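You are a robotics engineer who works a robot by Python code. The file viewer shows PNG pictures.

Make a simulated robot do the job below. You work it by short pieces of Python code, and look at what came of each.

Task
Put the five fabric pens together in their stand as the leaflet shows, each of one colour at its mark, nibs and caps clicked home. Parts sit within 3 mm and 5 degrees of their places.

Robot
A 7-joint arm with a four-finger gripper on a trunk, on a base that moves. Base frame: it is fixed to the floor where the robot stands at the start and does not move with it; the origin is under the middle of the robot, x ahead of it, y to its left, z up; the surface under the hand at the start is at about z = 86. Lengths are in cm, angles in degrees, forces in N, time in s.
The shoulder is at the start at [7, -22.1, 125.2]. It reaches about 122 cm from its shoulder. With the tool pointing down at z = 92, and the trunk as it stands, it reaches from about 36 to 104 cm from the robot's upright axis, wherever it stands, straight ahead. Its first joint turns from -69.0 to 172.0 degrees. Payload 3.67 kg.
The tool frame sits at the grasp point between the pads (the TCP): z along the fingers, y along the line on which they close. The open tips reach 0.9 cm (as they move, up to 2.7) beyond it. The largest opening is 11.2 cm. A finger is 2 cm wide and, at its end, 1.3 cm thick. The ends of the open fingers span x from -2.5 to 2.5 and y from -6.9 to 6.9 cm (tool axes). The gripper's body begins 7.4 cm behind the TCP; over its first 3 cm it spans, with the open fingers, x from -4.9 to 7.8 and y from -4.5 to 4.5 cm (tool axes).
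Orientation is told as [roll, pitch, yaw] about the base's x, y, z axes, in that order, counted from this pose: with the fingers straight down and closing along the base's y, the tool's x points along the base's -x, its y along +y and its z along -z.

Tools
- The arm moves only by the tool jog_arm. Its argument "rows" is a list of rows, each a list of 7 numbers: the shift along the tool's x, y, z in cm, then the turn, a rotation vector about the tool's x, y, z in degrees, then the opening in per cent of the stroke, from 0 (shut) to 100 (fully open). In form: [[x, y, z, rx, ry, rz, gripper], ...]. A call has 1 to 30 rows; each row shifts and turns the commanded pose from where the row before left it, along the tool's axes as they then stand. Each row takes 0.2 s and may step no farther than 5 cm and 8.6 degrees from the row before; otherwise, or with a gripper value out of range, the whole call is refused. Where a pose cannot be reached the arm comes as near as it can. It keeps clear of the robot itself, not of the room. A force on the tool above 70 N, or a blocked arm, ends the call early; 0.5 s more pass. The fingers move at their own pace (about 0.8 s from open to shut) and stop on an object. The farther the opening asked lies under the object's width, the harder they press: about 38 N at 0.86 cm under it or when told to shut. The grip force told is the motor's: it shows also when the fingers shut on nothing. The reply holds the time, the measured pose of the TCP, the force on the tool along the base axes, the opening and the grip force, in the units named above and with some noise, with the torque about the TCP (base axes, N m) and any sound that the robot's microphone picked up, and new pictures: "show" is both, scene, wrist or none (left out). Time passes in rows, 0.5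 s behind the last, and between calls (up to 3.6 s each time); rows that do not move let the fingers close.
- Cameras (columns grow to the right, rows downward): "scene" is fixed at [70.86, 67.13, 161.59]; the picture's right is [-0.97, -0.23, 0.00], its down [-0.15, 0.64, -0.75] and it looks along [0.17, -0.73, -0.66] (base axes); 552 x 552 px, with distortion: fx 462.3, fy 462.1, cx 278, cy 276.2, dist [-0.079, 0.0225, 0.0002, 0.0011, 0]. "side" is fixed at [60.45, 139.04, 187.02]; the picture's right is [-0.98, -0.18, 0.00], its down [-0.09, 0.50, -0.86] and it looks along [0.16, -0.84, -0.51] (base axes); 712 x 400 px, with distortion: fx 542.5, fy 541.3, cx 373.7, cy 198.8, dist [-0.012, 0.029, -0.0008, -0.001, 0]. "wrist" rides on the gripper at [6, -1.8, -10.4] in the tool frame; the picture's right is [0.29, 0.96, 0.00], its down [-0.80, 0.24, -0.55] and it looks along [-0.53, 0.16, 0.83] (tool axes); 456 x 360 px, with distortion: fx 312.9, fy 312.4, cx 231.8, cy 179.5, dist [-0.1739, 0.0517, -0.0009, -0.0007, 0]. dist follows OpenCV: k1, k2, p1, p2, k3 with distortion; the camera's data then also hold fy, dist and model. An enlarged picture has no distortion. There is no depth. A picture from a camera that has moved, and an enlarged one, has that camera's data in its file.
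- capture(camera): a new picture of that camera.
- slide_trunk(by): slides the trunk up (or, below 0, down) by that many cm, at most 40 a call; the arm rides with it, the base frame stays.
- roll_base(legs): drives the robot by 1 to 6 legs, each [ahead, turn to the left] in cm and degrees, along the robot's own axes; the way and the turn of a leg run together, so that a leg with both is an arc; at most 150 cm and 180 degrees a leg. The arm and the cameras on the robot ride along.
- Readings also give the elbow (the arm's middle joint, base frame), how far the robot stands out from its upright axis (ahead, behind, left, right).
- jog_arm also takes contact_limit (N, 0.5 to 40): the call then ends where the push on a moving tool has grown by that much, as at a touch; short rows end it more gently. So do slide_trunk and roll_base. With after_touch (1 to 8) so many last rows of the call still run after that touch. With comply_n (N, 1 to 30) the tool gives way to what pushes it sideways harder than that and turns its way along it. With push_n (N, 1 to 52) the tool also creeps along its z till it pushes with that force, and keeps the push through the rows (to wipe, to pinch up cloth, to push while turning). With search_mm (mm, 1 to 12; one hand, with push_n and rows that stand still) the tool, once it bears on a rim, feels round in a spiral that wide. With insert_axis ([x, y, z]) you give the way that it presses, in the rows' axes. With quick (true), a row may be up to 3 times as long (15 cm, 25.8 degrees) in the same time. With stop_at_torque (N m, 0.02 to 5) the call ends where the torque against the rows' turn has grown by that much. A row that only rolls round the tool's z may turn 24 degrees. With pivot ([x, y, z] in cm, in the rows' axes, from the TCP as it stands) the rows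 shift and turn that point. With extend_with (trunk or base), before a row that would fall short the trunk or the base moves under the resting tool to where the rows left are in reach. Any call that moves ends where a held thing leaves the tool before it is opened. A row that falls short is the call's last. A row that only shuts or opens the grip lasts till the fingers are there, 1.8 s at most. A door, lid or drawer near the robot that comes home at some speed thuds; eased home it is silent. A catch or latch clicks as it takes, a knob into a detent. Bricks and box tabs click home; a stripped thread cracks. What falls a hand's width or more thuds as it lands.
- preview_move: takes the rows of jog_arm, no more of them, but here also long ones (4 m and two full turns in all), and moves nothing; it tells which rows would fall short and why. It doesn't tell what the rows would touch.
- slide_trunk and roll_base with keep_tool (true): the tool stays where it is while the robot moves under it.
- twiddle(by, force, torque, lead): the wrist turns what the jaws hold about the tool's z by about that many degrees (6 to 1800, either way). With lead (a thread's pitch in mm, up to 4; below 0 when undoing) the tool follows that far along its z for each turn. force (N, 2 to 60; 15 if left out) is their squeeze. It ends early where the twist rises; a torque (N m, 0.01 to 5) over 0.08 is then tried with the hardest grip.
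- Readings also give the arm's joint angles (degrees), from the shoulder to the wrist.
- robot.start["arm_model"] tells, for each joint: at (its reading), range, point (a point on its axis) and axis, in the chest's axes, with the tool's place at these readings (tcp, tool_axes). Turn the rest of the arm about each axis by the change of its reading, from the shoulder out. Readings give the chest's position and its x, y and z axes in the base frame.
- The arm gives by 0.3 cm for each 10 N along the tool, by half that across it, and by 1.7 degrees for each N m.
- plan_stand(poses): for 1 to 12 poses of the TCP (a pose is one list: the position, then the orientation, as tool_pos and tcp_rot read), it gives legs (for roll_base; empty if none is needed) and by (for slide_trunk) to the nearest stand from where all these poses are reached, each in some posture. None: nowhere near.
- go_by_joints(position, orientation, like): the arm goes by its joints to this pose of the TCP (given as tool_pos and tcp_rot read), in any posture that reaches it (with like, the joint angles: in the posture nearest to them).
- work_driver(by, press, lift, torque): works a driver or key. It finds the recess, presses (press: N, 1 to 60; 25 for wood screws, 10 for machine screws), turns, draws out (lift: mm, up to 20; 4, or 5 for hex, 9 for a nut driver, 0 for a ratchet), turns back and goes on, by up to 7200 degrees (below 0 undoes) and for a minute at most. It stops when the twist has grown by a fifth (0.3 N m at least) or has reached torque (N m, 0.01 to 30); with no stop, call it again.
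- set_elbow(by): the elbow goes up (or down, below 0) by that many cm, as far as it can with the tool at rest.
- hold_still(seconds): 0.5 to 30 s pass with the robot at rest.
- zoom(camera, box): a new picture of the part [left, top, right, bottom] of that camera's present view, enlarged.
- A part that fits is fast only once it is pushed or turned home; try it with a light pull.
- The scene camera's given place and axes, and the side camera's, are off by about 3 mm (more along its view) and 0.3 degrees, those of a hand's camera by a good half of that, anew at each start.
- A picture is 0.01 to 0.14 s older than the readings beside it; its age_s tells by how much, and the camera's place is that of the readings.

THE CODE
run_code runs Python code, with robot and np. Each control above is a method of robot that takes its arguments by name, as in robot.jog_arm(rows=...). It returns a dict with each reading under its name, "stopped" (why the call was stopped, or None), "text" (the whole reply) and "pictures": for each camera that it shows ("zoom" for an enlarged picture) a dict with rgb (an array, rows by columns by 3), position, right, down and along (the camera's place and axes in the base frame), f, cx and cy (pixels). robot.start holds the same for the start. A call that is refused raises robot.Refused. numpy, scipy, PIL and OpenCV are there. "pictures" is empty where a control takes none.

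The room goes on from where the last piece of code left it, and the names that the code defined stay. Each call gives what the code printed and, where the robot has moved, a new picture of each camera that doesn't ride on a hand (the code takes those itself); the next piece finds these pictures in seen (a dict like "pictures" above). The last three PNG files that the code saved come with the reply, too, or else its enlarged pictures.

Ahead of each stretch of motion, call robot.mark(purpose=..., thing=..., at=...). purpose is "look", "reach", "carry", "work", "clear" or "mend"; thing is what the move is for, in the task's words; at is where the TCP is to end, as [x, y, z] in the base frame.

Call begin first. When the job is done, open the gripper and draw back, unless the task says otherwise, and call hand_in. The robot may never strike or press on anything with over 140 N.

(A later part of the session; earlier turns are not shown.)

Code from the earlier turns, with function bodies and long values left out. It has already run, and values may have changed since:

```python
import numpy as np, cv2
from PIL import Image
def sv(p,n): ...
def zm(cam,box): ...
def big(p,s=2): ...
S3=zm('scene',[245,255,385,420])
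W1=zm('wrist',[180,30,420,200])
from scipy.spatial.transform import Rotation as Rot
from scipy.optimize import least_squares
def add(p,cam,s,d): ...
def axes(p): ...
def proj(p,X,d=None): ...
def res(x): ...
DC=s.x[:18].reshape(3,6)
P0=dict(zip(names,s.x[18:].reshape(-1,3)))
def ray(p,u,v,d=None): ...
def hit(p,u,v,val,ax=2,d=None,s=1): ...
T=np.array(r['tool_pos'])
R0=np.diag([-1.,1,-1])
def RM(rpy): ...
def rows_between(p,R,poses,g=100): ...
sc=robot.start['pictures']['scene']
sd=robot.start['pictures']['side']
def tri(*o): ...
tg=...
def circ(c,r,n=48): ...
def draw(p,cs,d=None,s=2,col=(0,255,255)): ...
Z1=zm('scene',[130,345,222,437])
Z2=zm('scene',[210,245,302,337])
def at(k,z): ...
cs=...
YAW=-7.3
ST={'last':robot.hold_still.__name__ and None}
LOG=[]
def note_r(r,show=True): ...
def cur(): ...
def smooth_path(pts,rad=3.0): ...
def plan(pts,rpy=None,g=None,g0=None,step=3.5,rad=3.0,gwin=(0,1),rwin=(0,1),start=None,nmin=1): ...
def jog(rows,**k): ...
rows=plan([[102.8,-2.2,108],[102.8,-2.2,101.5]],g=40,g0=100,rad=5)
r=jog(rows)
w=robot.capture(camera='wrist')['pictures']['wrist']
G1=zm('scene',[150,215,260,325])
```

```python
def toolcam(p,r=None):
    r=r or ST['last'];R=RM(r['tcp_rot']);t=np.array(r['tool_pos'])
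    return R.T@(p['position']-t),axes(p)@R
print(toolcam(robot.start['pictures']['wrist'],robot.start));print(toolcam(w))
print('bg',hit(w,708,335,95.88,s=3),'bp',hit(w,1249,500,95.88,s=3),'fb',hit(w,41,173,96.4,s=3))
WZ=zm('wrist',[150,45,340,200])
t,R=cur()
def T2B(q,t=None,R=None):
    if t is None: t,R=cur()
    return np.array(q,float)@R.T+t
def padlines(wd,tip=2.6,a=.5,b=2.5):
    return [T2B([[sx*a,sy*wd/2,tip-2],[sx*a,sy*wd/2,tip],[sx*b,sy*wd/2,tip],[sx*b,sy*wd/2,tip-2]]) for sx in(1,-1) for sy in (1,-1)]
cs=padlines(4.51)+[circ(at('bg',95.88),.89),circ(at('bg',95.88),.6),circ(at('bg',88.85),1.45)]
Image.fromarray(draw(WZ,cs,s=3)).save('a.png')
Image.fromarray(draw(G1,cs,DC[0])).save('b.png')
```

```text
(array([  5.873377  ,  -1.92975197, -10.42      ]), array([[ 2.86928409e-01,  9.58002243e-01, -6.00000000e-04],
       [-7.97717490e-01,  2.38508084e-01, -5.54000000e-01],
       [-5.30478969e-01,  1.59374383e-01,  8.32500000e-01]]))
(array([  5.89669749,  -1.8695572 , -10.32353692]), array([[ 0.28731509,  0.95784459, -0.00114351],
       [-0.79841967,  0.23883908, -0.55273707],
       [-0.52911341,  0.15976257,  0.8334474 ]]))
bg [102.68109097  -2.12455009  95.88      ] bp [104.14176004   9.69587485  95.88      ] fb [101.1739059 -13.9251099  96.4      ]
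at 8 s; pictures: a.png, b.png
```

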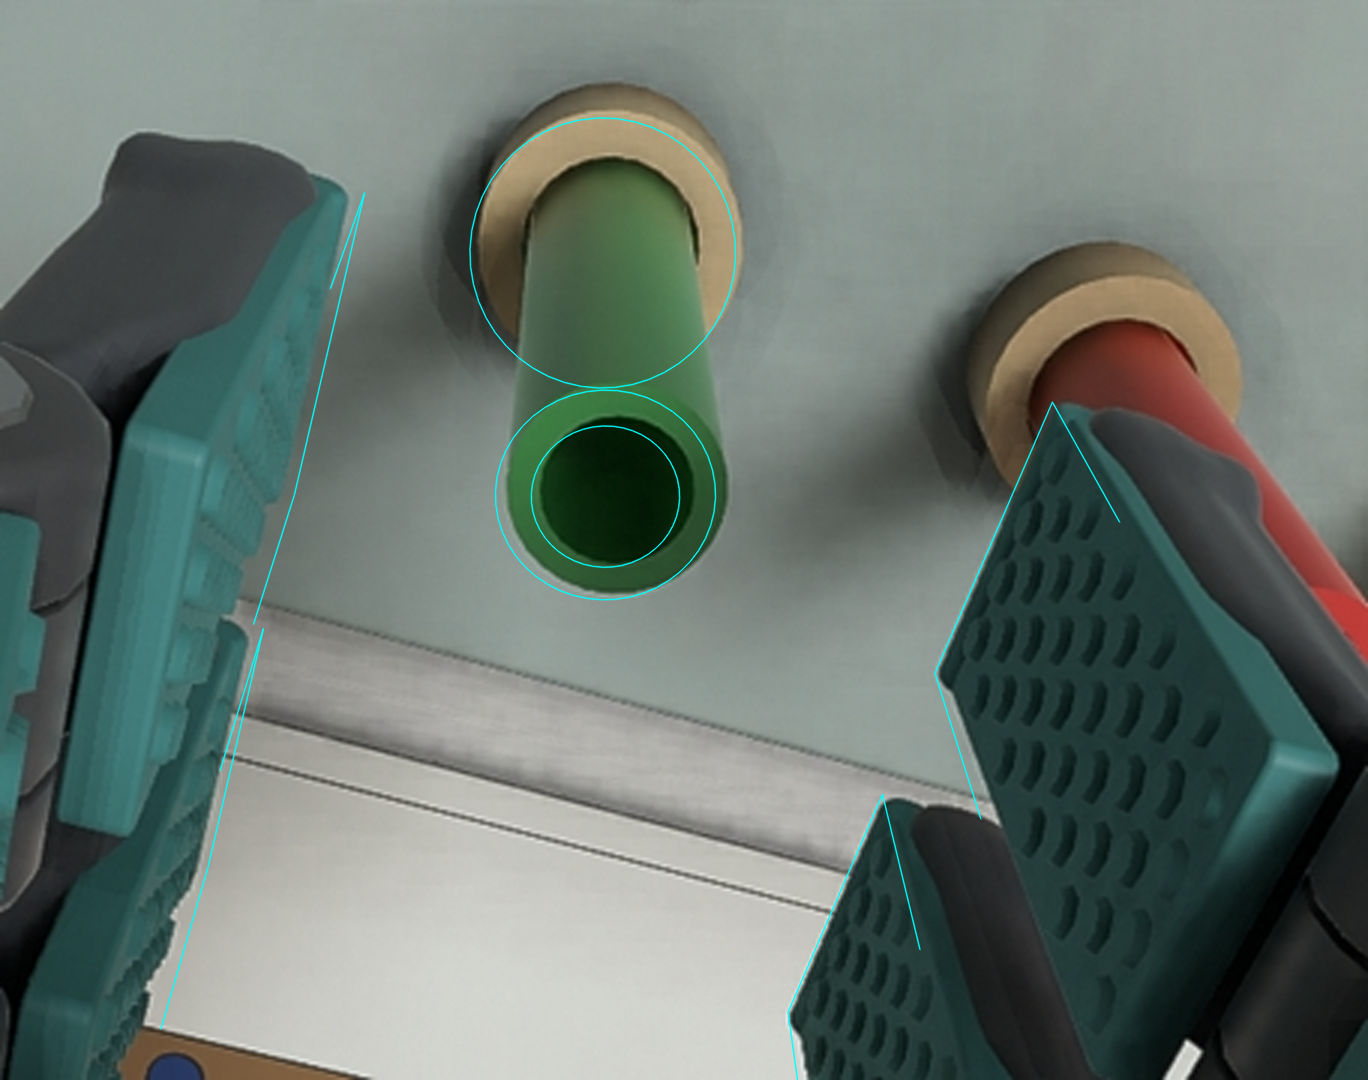

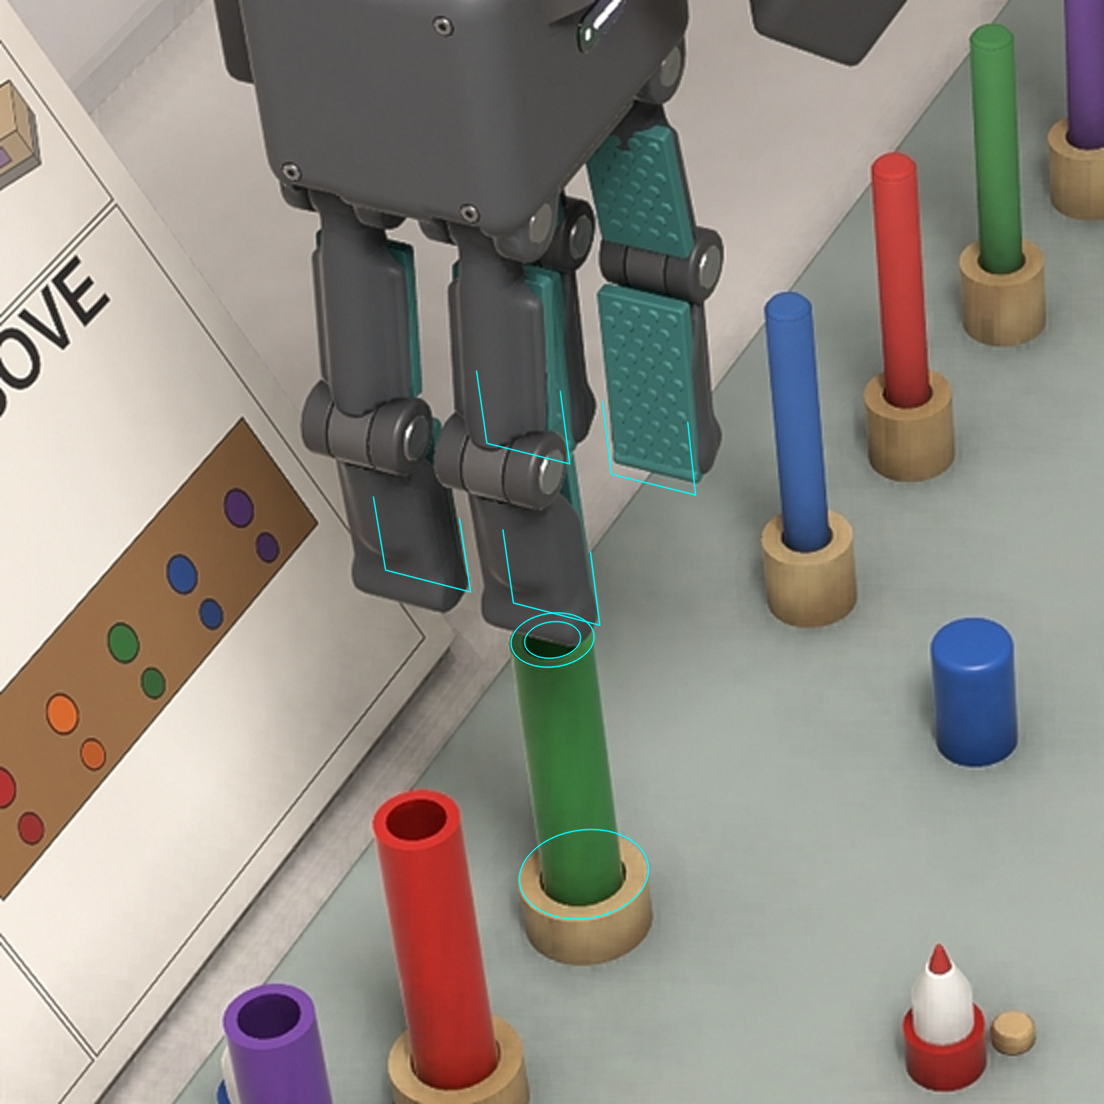

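```python
WP=[(robot.start['pictures']['wrist'],LOG[0] if False else robot.start),(w,ST['last'])]
robot.mark(purpose='reach',thing='green barrel',at=[102.76,-2.14,95.8])
rows=plan([[102.76,-2.14,95.8]],g=32,g0=40,step=2.5)
rows+=[[0,0,0,0,0,0,0.]]
r=jog(rows)
w=robot.capture(camera='wrist')['pictures']['wrist'];print(toolcam(w));WP.append((w,r))
Image.fromarray(big(w,3)).save('a.png')
G1=zm('scene',[160,235,255,330]);Image.fromarray(big(G1)).save('b.png')
```

```text
t 9.4 pos [102.62, -2.37, 95.88] rot [0.3, -0.1, -7.6] F [-0.1, -0.4, 0.1] M [-0.01, 0.0, 0.02] w 1.37 gf 37.6 stop None [("joints allow a turn about the tool's z of", [50.0, -230.0])]
(array([  5.88511235,  -1.75308365, -10.21960618]), array([[ 2.89816575e-01,  9.57090798e-01, -2.94544407e-04],
       [-7.97642157e-01,  2.41257088e-01, -5.52853061e-01],
       [-5.29011111e-01,  1.60443560e-01,  8.33376066e-01]]))
at 9 s; pictures: scene, side, a.png, b.png
```

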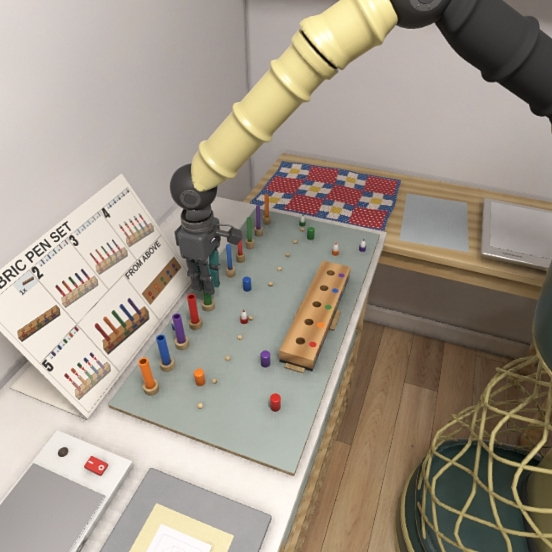

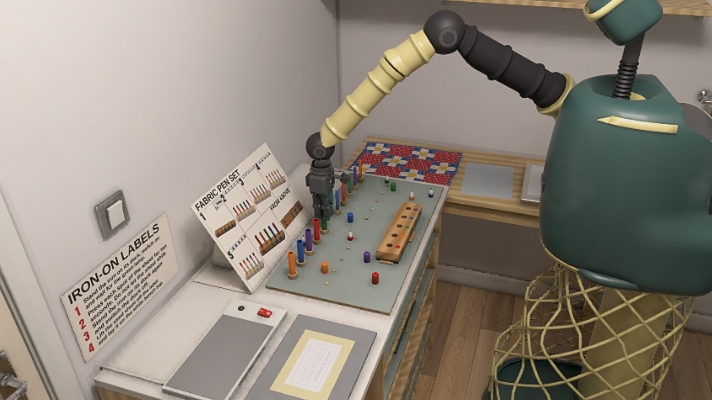

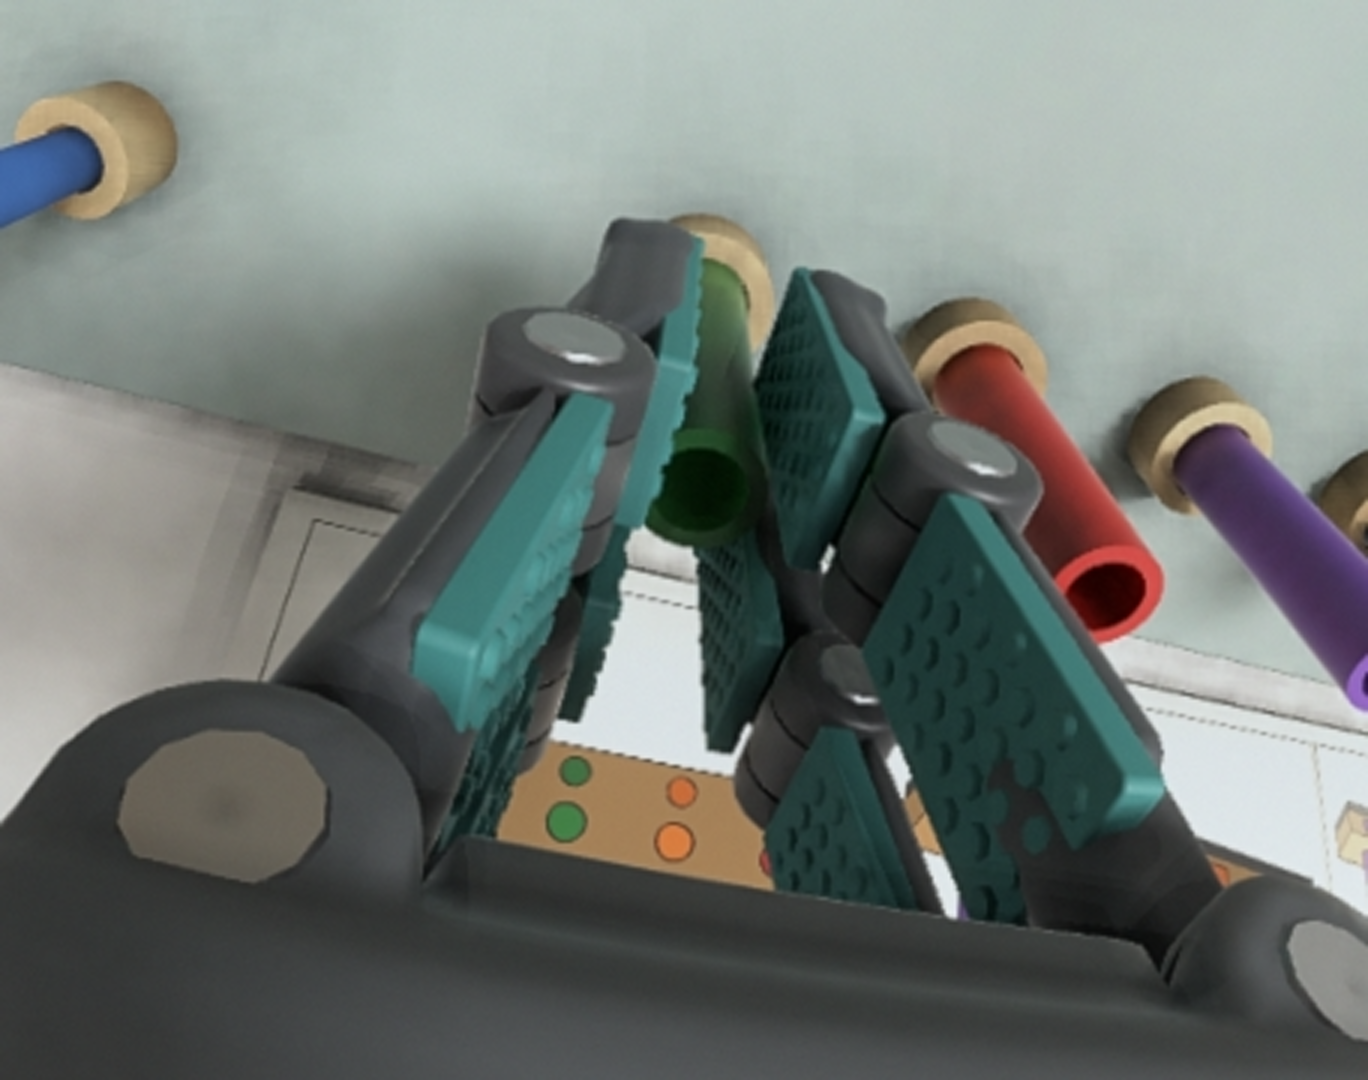

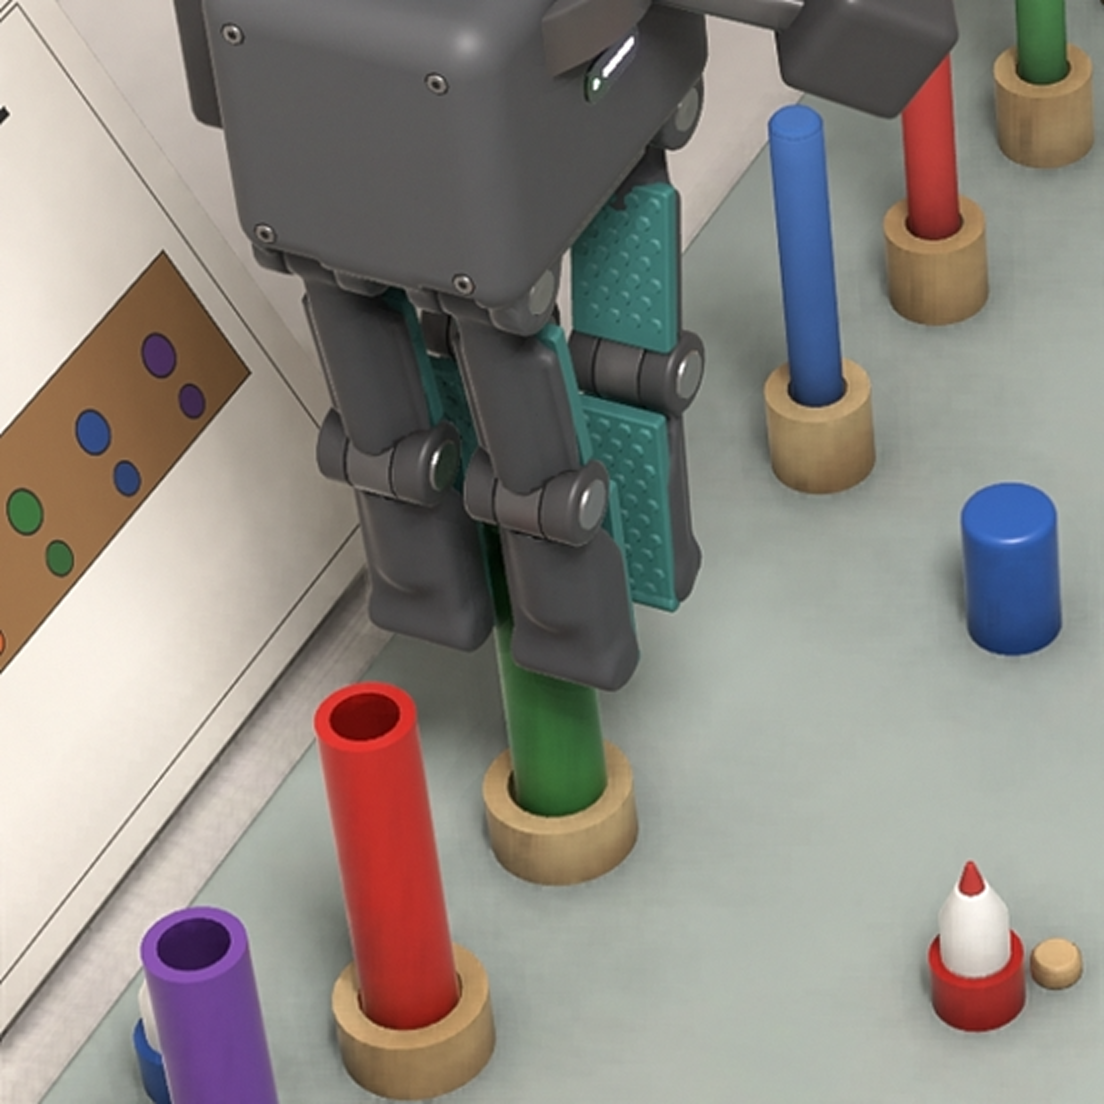

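```python
CMD={'p':np.array([102.64,-2.3,95.8]),'R':RM([0.25,-0.1,-7.5])}
def cur(): return CMD['p'].copy(),CMD['R'].copy()
def meas(r=None): r=r or ST['last'];return np.array(r['tool_pos'],float),RM(r['tcp_rot'])
def jog(rows,sync=False,**k):
    ST['g']=rows[-1][6]
    r=note_r(robot.jog_arm(rows=rows,**k))
    if r['stopped'] or sync: CMD['p'],CMD['R']=meas(r)
    else:
        for q in rows:
            CMD['p']=CMD['p']+CMD['R']@np.array(q[:3]);CMD['R']=CMD['R']@Rot.from_rotvec(q[3:6],degrees=True).as_matrix()
    print('   cmd',CMD['p'].round(2),'meas-cmd',(meas(r)[0]-CMD['p']).round(2))
    return r
def note_r(r,show=True):
    ST['last']=r;LOG.append({k:v for k,v in r.items() if k!='pictures'})
    if show: print('t',r['clock'],'pos',r['tool_pos'],'rot',r['tcp_rot'],'F',r['contact_force'],'M',r['moment'],'w',r['grip_width'],'gf',r['grasp_force'],'stop',r['stopped'],[(k,r[k]) for k in r if k not in robot.start and k!='pictures' and 'joints allow' not in k])
    return r
def wcap():
    w=robot.capture(camera='wrist')['pictures']['wrist'];return w
def box_at(cam,X,h,hw=None):
    p=robot.start['pictures'][cam] if cam!='wrist' else wcap()
    u,v=proj(p,X);H,W=p['rgb'].shape[:2];hw=hw or h*W/H
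    u=np.clip(u,hw,W-hw);v=np.clip(v,h,H-h)
    return [float(u-hw),float(v-h),float(u+hw),float(v+h)]
def zat(cam,X,h): return zm(cam,[int(round(a)) for a in box_at(cam,X,h)])
robot.mark(purpose='carry',thing='green barrel',at=[78.6,-5.1,97.5])
p,_=cur()
rows=plan([[p[0],p[1],102],[78.6,-5.1,102],[78.6,-5.1,100.2]],g=0,rad=[3.5,2])
r=jog(rows)
w=wcap();print(toolcam(w));WP.append((w,r))
Image.fromarray(big(w,3)).save('a.png')
G1=zat('scene',[78.6,-5.1,94],46);Image.fromarray(big(G1)).save('b.png')
G2=zat('side',[78.6,-5.1,94],34);Image.fromarray(big(G2)).save('c.png')
```

```text
t 12.9 pos [79.01, -5.0, 100.17] rot [0.0, 0.1, -7.5] F [0.5, 0.0, -0.6] M [0.02, 0.05, -0.04] w 1.37 gf 37.9 stop None []
   cmd [ 78.6  -5.1 100.2] meas-cmd [ 0.41  0.1  -0.03]
(array([  5.90173588,  -1.81348219, -10.36971533]), array([[ 0.28689779,  0.95794849, -0.00319927],
       [-0.79695213,  0.23677523, -0.55579179],
       [-0.53164361,  0.16198978,  0.83127337]]))
at 13 s; pictures: scene, side, a.png, b.png, c.png
```

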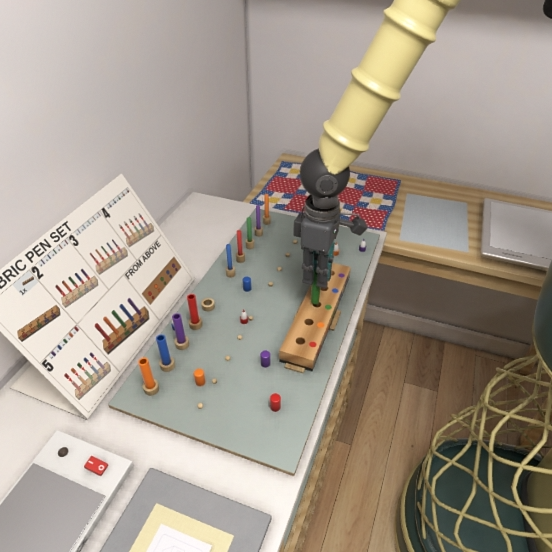

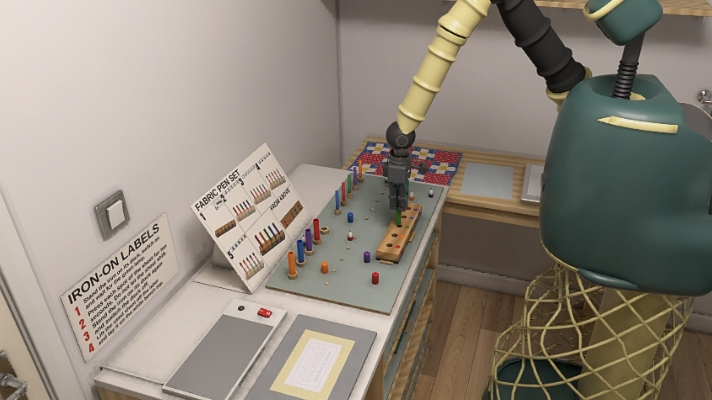

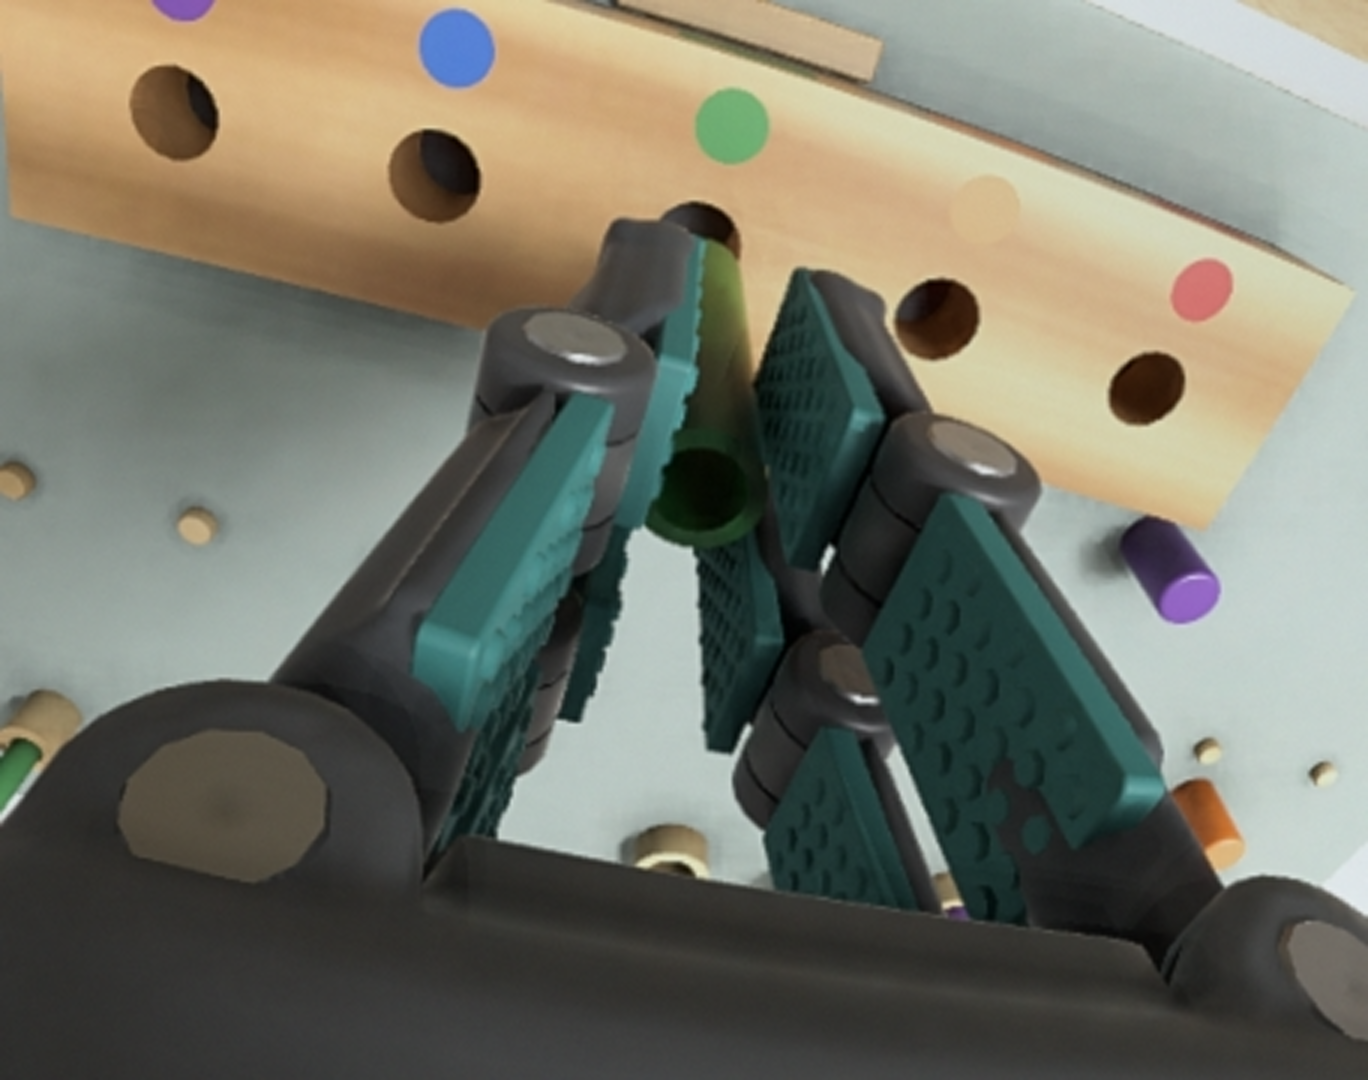

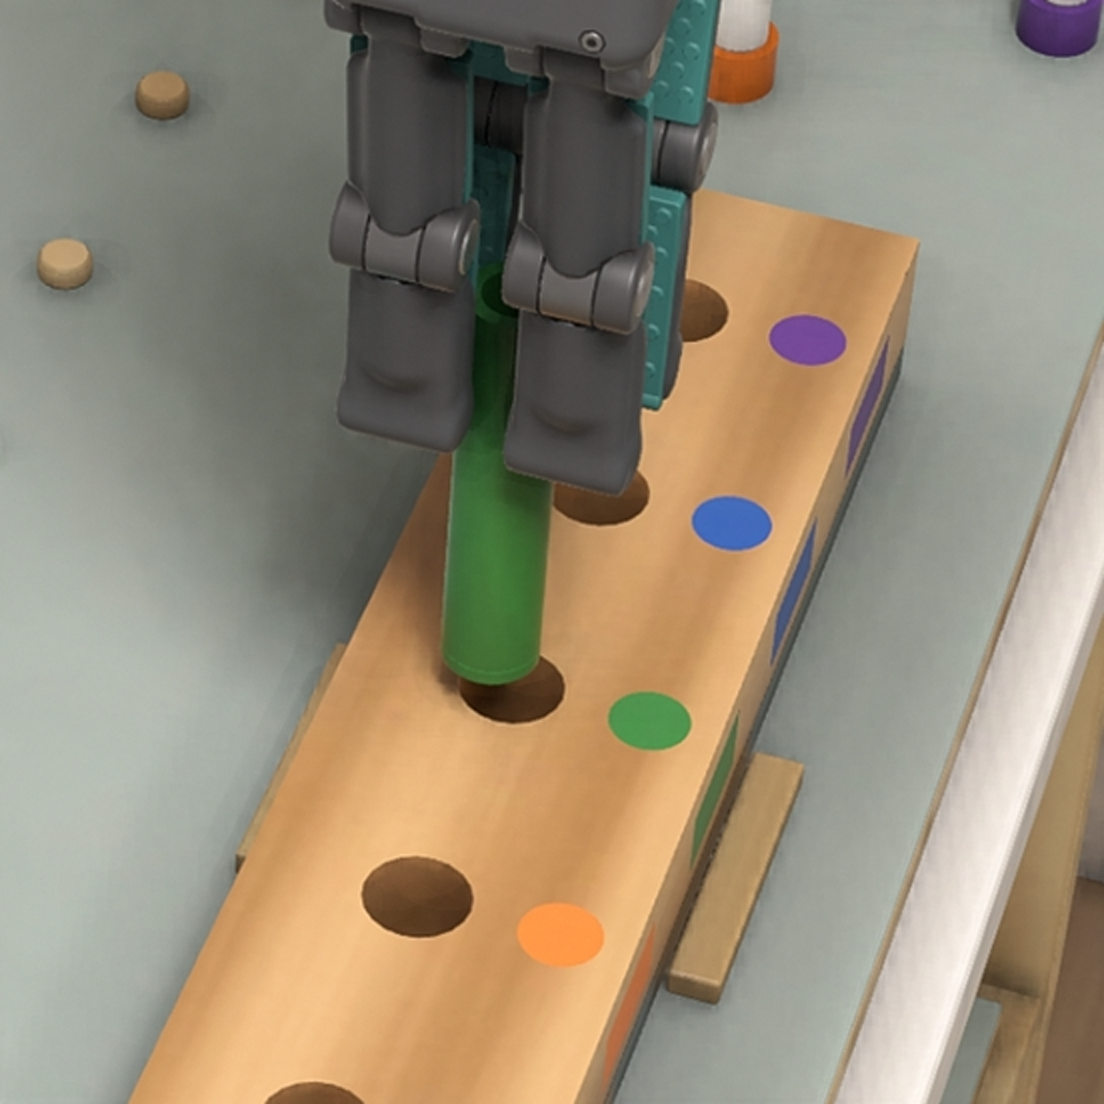

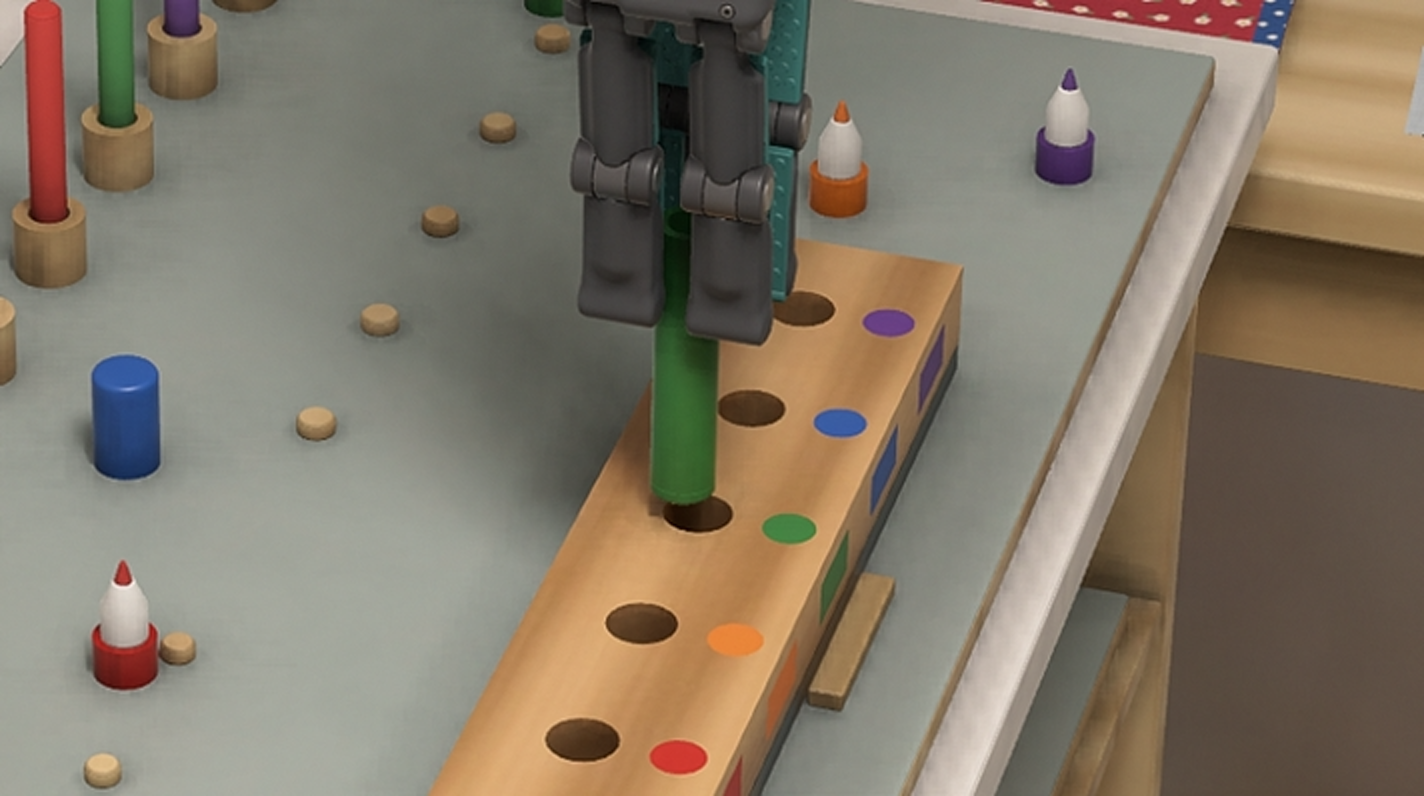

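```python
from scipy.ndimage import map_coordinates, gaussian_filter1d, gaussian_filter
def prep(p):
    if 'fl' not in p: p['fl']=gaussian_filter(p['rgb'].astype(np.float32),(0.6,0.6,0))
    return p['fl']
def samp(im,q): 
    return np.stack([map_coordinates(im[...,c],[q[...,1],q[...,0]],order=1,mode='nearest') for c in range(3)],-1)
def edges(p,q,n,half):
    im=prep(p);H,W=im.shape[:2];s=np.arange(-half-2,half+2.01,0.25)
    pr=samp(im,q[:,None]+s[None,:,None]*n[:,None])
    g=np.linalg.norm(gaussian_filter1d(pr,2,axis=1,order=1),axis=2)*4
    gw=g*np.exp(-.5*(s/(half*1.2))**2);gw[:,:8]=0;gw[:,-8:]=0
    i=gw.argmax(1);i=np.clip(i,1,len(s)-2);a=np.arange(len(q))
    den=g[a,i-1]-2*g[a,i]+g[a,i+1];ok=(g[a,i]>=g[a,i-1]-.05)&(g[a,i]>=g[a,i+1]-.05)&(den<0)
    off=s[i]+np.clip(0.5*(g[a,i-1]-g[a,i+1])/np.where(den<0,den,-1),-1,1)*.25
    e=q+off[:,None]*n
    ok&=(q[:,0]>3)&(q[:,0]<W-4)&(q[:,1]>3)&(q[:,1]<H-4)
    return e,g[a,i]*ok,samp(im,e-2.5*n),samp(im,e+2.5*n)
def cpts(c,r,a): return np.array(c)+r*np.stack([np.cos(a),np.sin(a),0*a],1)
def fit_circle(p,c,r,d=None,half=5,fixr=False,gmin=4,filt=None):
    a=np.linspace(0,2*np.pi,72,endpoint=False);x=np.array([c[0],c[1],r],float);z=c[2]
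    for h in (half,max(2,half/2),1.5):
        q=proj(p,cpts([x[0],x[1],z],x[2],a),d);t=np.roll(q,-1,0)-np.roll(q,1,0);n=np.stack([t[:,1],-t[:,0]],1);n/=np.linalg.norm(n,axis=1)[:,None]
        n*=np.sign(((q-q.mean(0))*n).sum(1))[:,None]
        e,g,ci,co=edges(p,q,n,h);m=g>gmin
        if filt is not None: m&=filt(ci,co)
        if m.sum()<12: return None
        f=lambda y: np.r_[((proj(p,cpts([y[0],y[1],z],y[2],a[m]),d)-e[m])*n[m]).sum(1),(y[2]-r)*(3000 if fixr else 5)]
        s=least_squares(f,x,loss='cauchy',f_scale=0.4);x=s.x
    return np.array([x[0],x[1],z]),x[2],int((np.abs(s.fun[:-1])<.6).sum())
for k in ['hp','hb','hg','ho','hr','mp','mb','mg','mo','mr']:
    o=[]
    for p,d in((S3,DC[0]),(G1,DC[0]),(W1,DC[2]),(w,None)):
        f=fit_circle(p,at(k,90.96),.95 if k[0]=='h' else .75,d,half=4)
        o.append('None' if f is None else '%.2f %.2f r%.3f n%d'%(f[0][0],f[0][1],f[1],f[2]))
    print(k,o)
WZ=zm('wrist',[170,55,300,190]);Image.fromarray(big(WZ,3)).save('a.png')
```

```text
hp ['77.19 -16.25 r0.962 n68', '77.17 -16.23 r0.972 n37', '77.22 -16.25 r0.957 n68', '77.10 -16.17 r0.958 n65']
hb ['77.91 -10.67 r0.963 n67', '77.87 -10.65 r0.958 n38', '77.93 -10.68 r0.957 n71', '77.80 -10.63 r0.958 n68']
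hg ['78.63 -5.10 r0.964 n69', '78.60 -5.08 r0.965 n42', '78.64 -5.11 r0.955 n70', '78.54 -5.11 r0.989 n28']
ho ['79.34 0.47 r0.964 n64', '79.32 0.49 r0.970 n65', '79.35 0.46 r0.953 n67', '79.20 0.44 r0.947 n60']
hr ['80.06 6.04 r0.964 n63', '80.04 6.06 r0.972 n18', '80.06 6.03 r0.953 n69', '79.91 5.96 r0.947 n64']
mp ['74.61 -15.93 r0.740 n69', '74.59 -15.92 r0.746 n67', '74.63 -15.92 r0.745 n71', '74.52 -15.85 r0.747 n16']
mb ['75.33 -10.36 r0.738 n71', '75.30 -10.34 r0.746 n68', '75.34 -10.35 r0.741 n68', '75.23 -10.30 r0.738 n57']
mg ['76.05 -4.79 r0.738 n61', '76.02 -4.77 r0.745 n68', '76.05 -4.77 r0.739 n69', '75.94 -4.76 r0.738 n65']
mo ['76.77 0.79 r0.747 n68', '76.74 0.80 r0.750 n70', '76.77 0.80 r0.751 n68', '76.65 0.77 r0.744 n42']
mr ['77.48 6.36 r0.741 n66', 'None', '77.48 6.37 r0.740 n68', '77.35 6.31 r0.738 n69']
at 13 s; pictures: a.png
```

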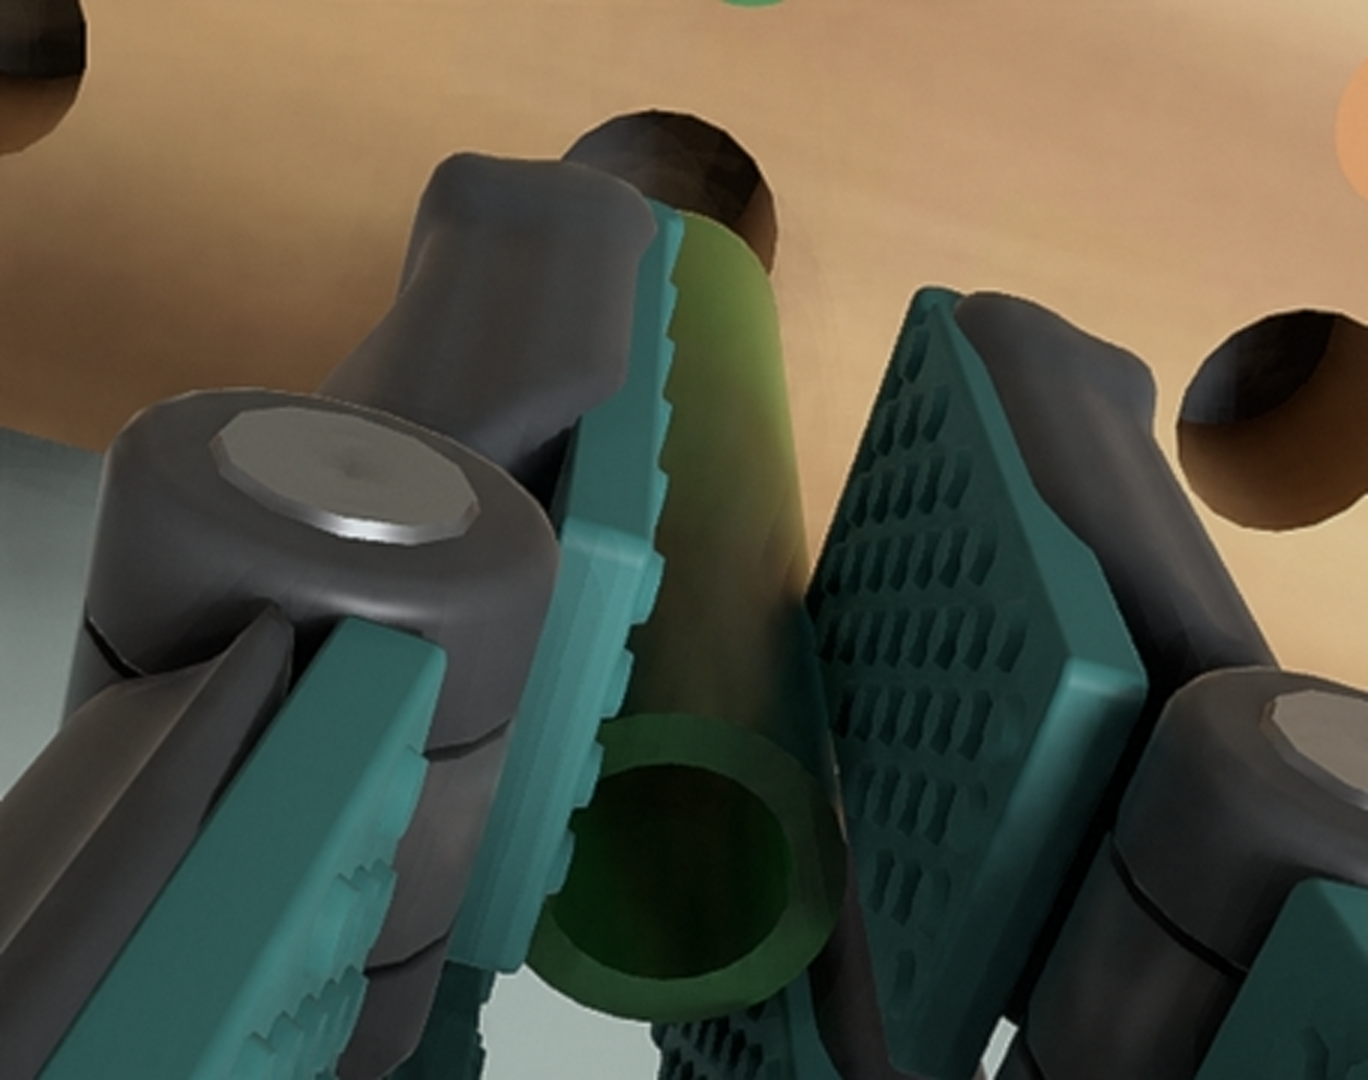

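```python
ZS=90.96
COL='pbgor'
row=np.array([0.717,5.572,0]);HG=np.array([78.625,-5.10,ZS]);MG=np.array([76.04,-4.78,ZS])
HOLE={c:HG+(i-2)*row for i,c in enumerate(COL)};MARK={c:MG+(i-2)*row for i,c in enumerate(COL)}
def fitm(views,model,x0,prior,halves=(6,3,1.5),gmin=3,fs=.5,verbose=False):
    # views: list of (pic,dfun); model(x,i,campos)-> list of (polyline3d, filt)
    x=np.array(x0,float)
    def pr(x,i):
        p,d=views[i];d=d(x) if callable(d) else d
        cp=np.array(p['position'])+(0 if d is None else d[:3])
        ms=model(x,i,cp);return [proj(p,m[0],d) for m in ms],ms
    for h in halves:
        data=[]
        for i,(p,_) in enumerate(views):
            qs,ms=pr(x,i);Q=[];N=[];E=[];M=[]
            for q,mm in zip(qs,ms):
                t=np.gradient(q,axis=0);n=np.stack([t[:,1],-t[:,0]],1);n/=np.linalg.norm(n,axis=1)[:,None]+1e-9
                e,g,ci,co=edges(p,q,n,h);m=g>gmin
                if mm[1] is not None: m&=mm[1](ci,co)
                N.append(n);E.append(e);M.append(m)
            data.append((np.concatenate(N),np.concatenate(E),np.concatenate(M)))
        def f(y):
            r=[((np.concatenate(pr(y,i)[0])-E)*N).sum(1)[M] for i,(N,E,M) in enumerate(data)]
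            return np.concatenate(r)
        def ff(y):
            r=f(y);r=np.sign(r)*np.sqrt(np.log1p((r/fs)**2));return np.r_[r,(y-np.array(x0))/np.array(prior)]
        s=least_squares(ff,x,x_scale=np.minimum(np.array(prior,float),1));x=s.x
    r=f(x);k=0;cnt=[]
    for N,E,M in data: cnt.append((int((np.abs(r[k:k+M.sum()])<.7).sum()),int(M.sum())));k+=M.sum()
    sd=np.sqrt(np.diag(np.linalg.inv(s.jac.T@s.jac)))
    return x,cnt,sd
def pnp(w,circles,x0=None,halves=(5,2.5,1.5)):
    cs=[(circ(c,r,60),None) for c,r in circles]
    x,cnt,sd=fitm([(w,lambda x:x)],lambda x,i,cp:cs,np.zeros(6) if x0 is None else x0,[.15]*3+[.15]*3,halves=halves)
    return x,cnt
STAND=[(HOLE[c],.96) for c in COL]+[(MARK[c],.742) for c in COL]
dw,cnt=pnp(w,STAND);print(dw.round(3),cnt)
HUE={'r':(0,8),'o':(13,7),'g':(60,22),'b':(109,10),'p':(135,14)}
def iscol(rgb,c,smin=70):
    h=cv2.cvtColor(np.clip(rgb,0,255).astype(np.uint8).reshape(-1,1,3),cv2.COLOR_RGB2HSV).reshape(-1,3).astype(float)
    h0,dh=HUE[c];dd=np.abs((h[:,0]-h0+90)%180-90)
    if c=='o': smin=175
    return ((dd<=dh)&(h[:,1]>smin)).reshape(rgb.shape[:-1])
def xor(c): return lambda a,b: iscol(a,c)^iscol(b,c)
def either(c): return lambda a,b: iscol(a,c)|iscol(b,c)
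def cyl(b,ax,r,h0,h1,cp,parts='sb',n=40):
    ax=ax/np.linalg.norm(ax);v=cp-b;v=v-ax*(v@ax);D=np.linalg.norm(v);e1=v/D;e2=np.cross(ax,e1);a0=np.arccos(min(r/D,1))
    P=lambda a,h:b+np.multiply.outer(h+0*a,ax)+r*(np.multiply.outer(np.cos(a),e1)+np.multiply.outer(np.sin(a),e2))
    o=[];hs=np.linspace(h0,h1,n)
    if 's' in parts: o+=[P(a0+0*hs,hs),P(-a0+0*hs,hs)]
    if 'b' in parts: o.append(P(np.linspace(-a0,a0,n),h0))
    if 't' in parts: o.append(P(np.linspace(0,2*np.pi,2*n),h1))
    if 'k' in parts: o.append(P(np.linspace(a0,2*np.pi-a0,n),h1))
    return o
def axv(x): return np.array([np.tan(np.radians(x[3])),np.tan(np.radians(x[4])),1.])
def wz(p,d): 
    q=dict(p);A=axes(p)@Rot.from_rotvec(np.radians(d[3:])).as_matrix().T
    q['position']=np.array(p['position'])+d[:3];q['right'],q['down'],q['along']=A;return q
def barrel_model(c,L=8.5):
    def m(x,i,cp):
        b=x[:3];ax=axv(x);o=[(q,either(c)) for q in cyl(b,ax,x[5],0,5.0,cp,'sb')]
        if i==0: o+=[(q,None) for q in cyl(b,ax,x[5],0,L,cp,'t')+cyl(b,ax,.6,0,L,cp,'t')]
        return o
    return m
def show(views,model,x,name='a.png',crop=None):
    ims=[]
    for i,(p,d) in enumerate(views):
        cp=np.array(p['position'])+(0 if d is None else d[:3]);cs=[m[0] for m in model(x,i,cp)]
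        q=np.concatenate([proj(p,c_,d) for c_ in cs]);lo=q.min(0);hi=q.max(0);cen=(lo+hi)/2;hh=max(hi[1]-lo[1],(hi[0]-lo[0])*1.4)*.62+14;s=320/hh
        M=np.array([[s,0,230-s*cen[0]],[0,s,320-s*cen[1]]]);im=cv2.warpAffine(p['rgb'],M,(460,640),flags=cv2.INTER_CUBIC)
        for c_ in cs:
            for u in proj(p,c_,d)[::2]@M[:,:2].T+M[:,2]: cv2.circle(im,tuple(np.round(u*16).astype(int)),14,(0,255,255),-1,cv2.LINE_AA,4)
        ims.append(im)
    Image.fromarray(np.hstack(ims)).save(name)
views=[(WZ,dw),(G1,DC[0]),(G2,DC[1])]
x,cnt,sd=fitm(views,barrel_model('g'),[79.05,-5.0,91.8,0,0,.89],[.3,.3,.3,1,1,.02],halves=(8,4,2,1.5));print(x.round(3),cnt,sd.round(3))
print('to hole',(HOLE['g']-x[:3]).round(3))
show(views,barrel_model('g'),x)
```

```text
[ 0.029 -0.053  0.11   0.102 -0.154 -0.046] [(438, 438)]
[ 7.9051e+01 -4.9880e+00  9.1855e+01 -7.0000e-03 -5.8000e-02  8.9200e-01] [(55, 64), (69, 70), (58, 69)] [0.003 0.015 0.011 0.05  0.115 0.002]
to hole [-0.426 -0.112 -0.895]
at 13 s; pictures: a.png
```

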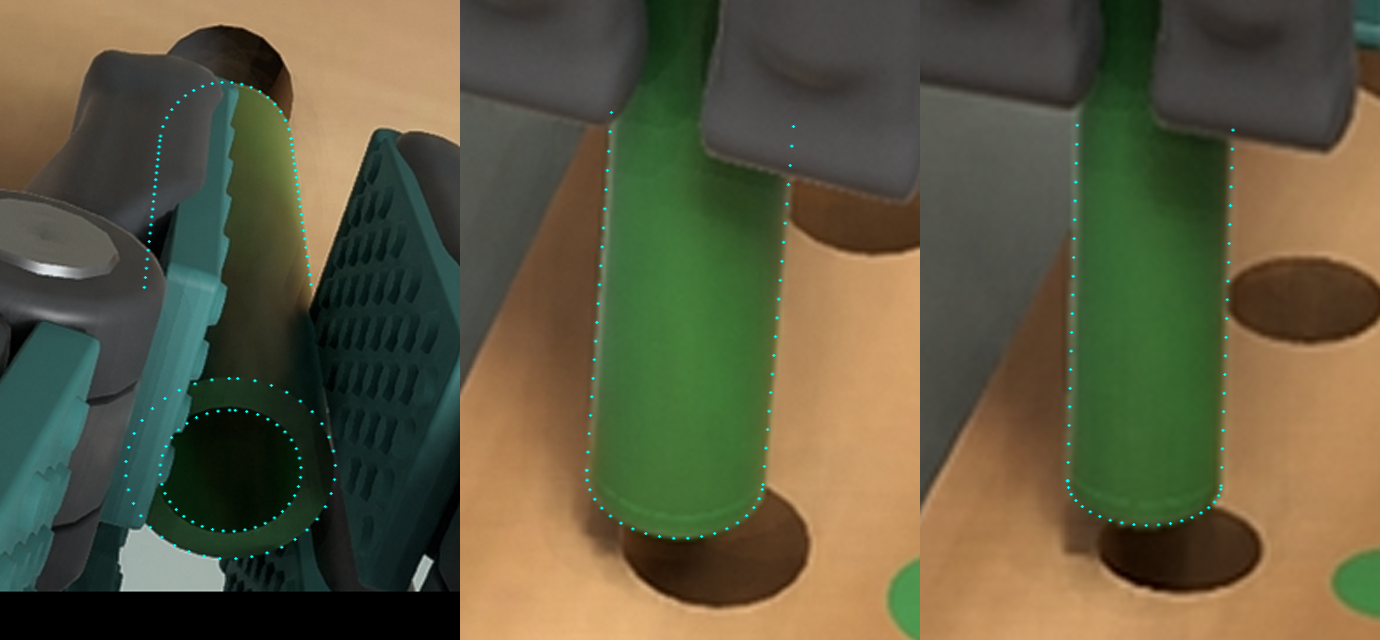

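```python
wq=wz(w,dw);Aw=axes(wq)
TOPC=Aw@(x[:3]+axv(x)*8.5-wq['position']);AXC=Aw@axv(x);print(TOPC,AXC)
def rel(dv,g,n=1,drot=None):
    p,R=cur();d=R.T@np.array(dv,float)/n;rv=np.zeros(3) if drot is None else R.T@np.array(drot,float)/n
    return [[float(a) for a in (*d,*rv,g)] for _ in range(n)]
def look_barrel(c,guess):
    w=wcap();dw,cn=pnp(w,STAND);wq=wz(w,dw)
    top=wq['position']+axes(wq).T@TOPC;ax=axes(wq).T@AXC;b=top-8.5*ax
    WZ=zm('wrist',[170,55,300,190]);G1=zat('scene',b+[0,0,2],46);G2=zat('side',b+[0,0,2],34)
    views=[(WZ,dw),(G1,DC[0]),(G2,DC[1])]
    x,cnt,sd=fitm(views,barrel_model(c),[*b,0,0,.892],[.3,.3,.3,1,1,.01],halves=(6,3,1.5))
    print('dw',dw.round(2),cn,'pred',b.round(2),'fit',x.round(2),cnt,'to hole',(HOLE[c]-x[:3]).round(3))
    show(views,barrel_model(c),x);return x
r=jog(rel([-0.426,-0.112,-0.55],0,2))
x=look_barrel('g',None)
```

```text
[ 0.05667643 -0.60874019 11.99801157] [ 0.00404814  0.55660973 -0.83072292]
t 14.4 pos [78.3, -5.03, 99.82] rot [0.0, 0.0, -7.5] F [-0.2, 0.2, 0.1] M [-0.01, -0.02, 0.0] w 1.37 gf 37.9 stop None []
   cmd [78.17 -5.21 99.65] meas-cmd [0.13 0.18 0.17]
dw [ 0.12 -0.07  0.02  0.3  -0.24 -0.16] [(428, 430)] pred [78.4  -5.03 91.41] fit [ 7.839e+01 -5.050e+00  9.140e+01  9.000e-02  9.000e-02  8.900e-01] [(54, 64), (74, 74), (67, 73)] to hole [ 0.233 -0.049 -0.438]
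at 14 s; pictures: scene, side, a.png
```

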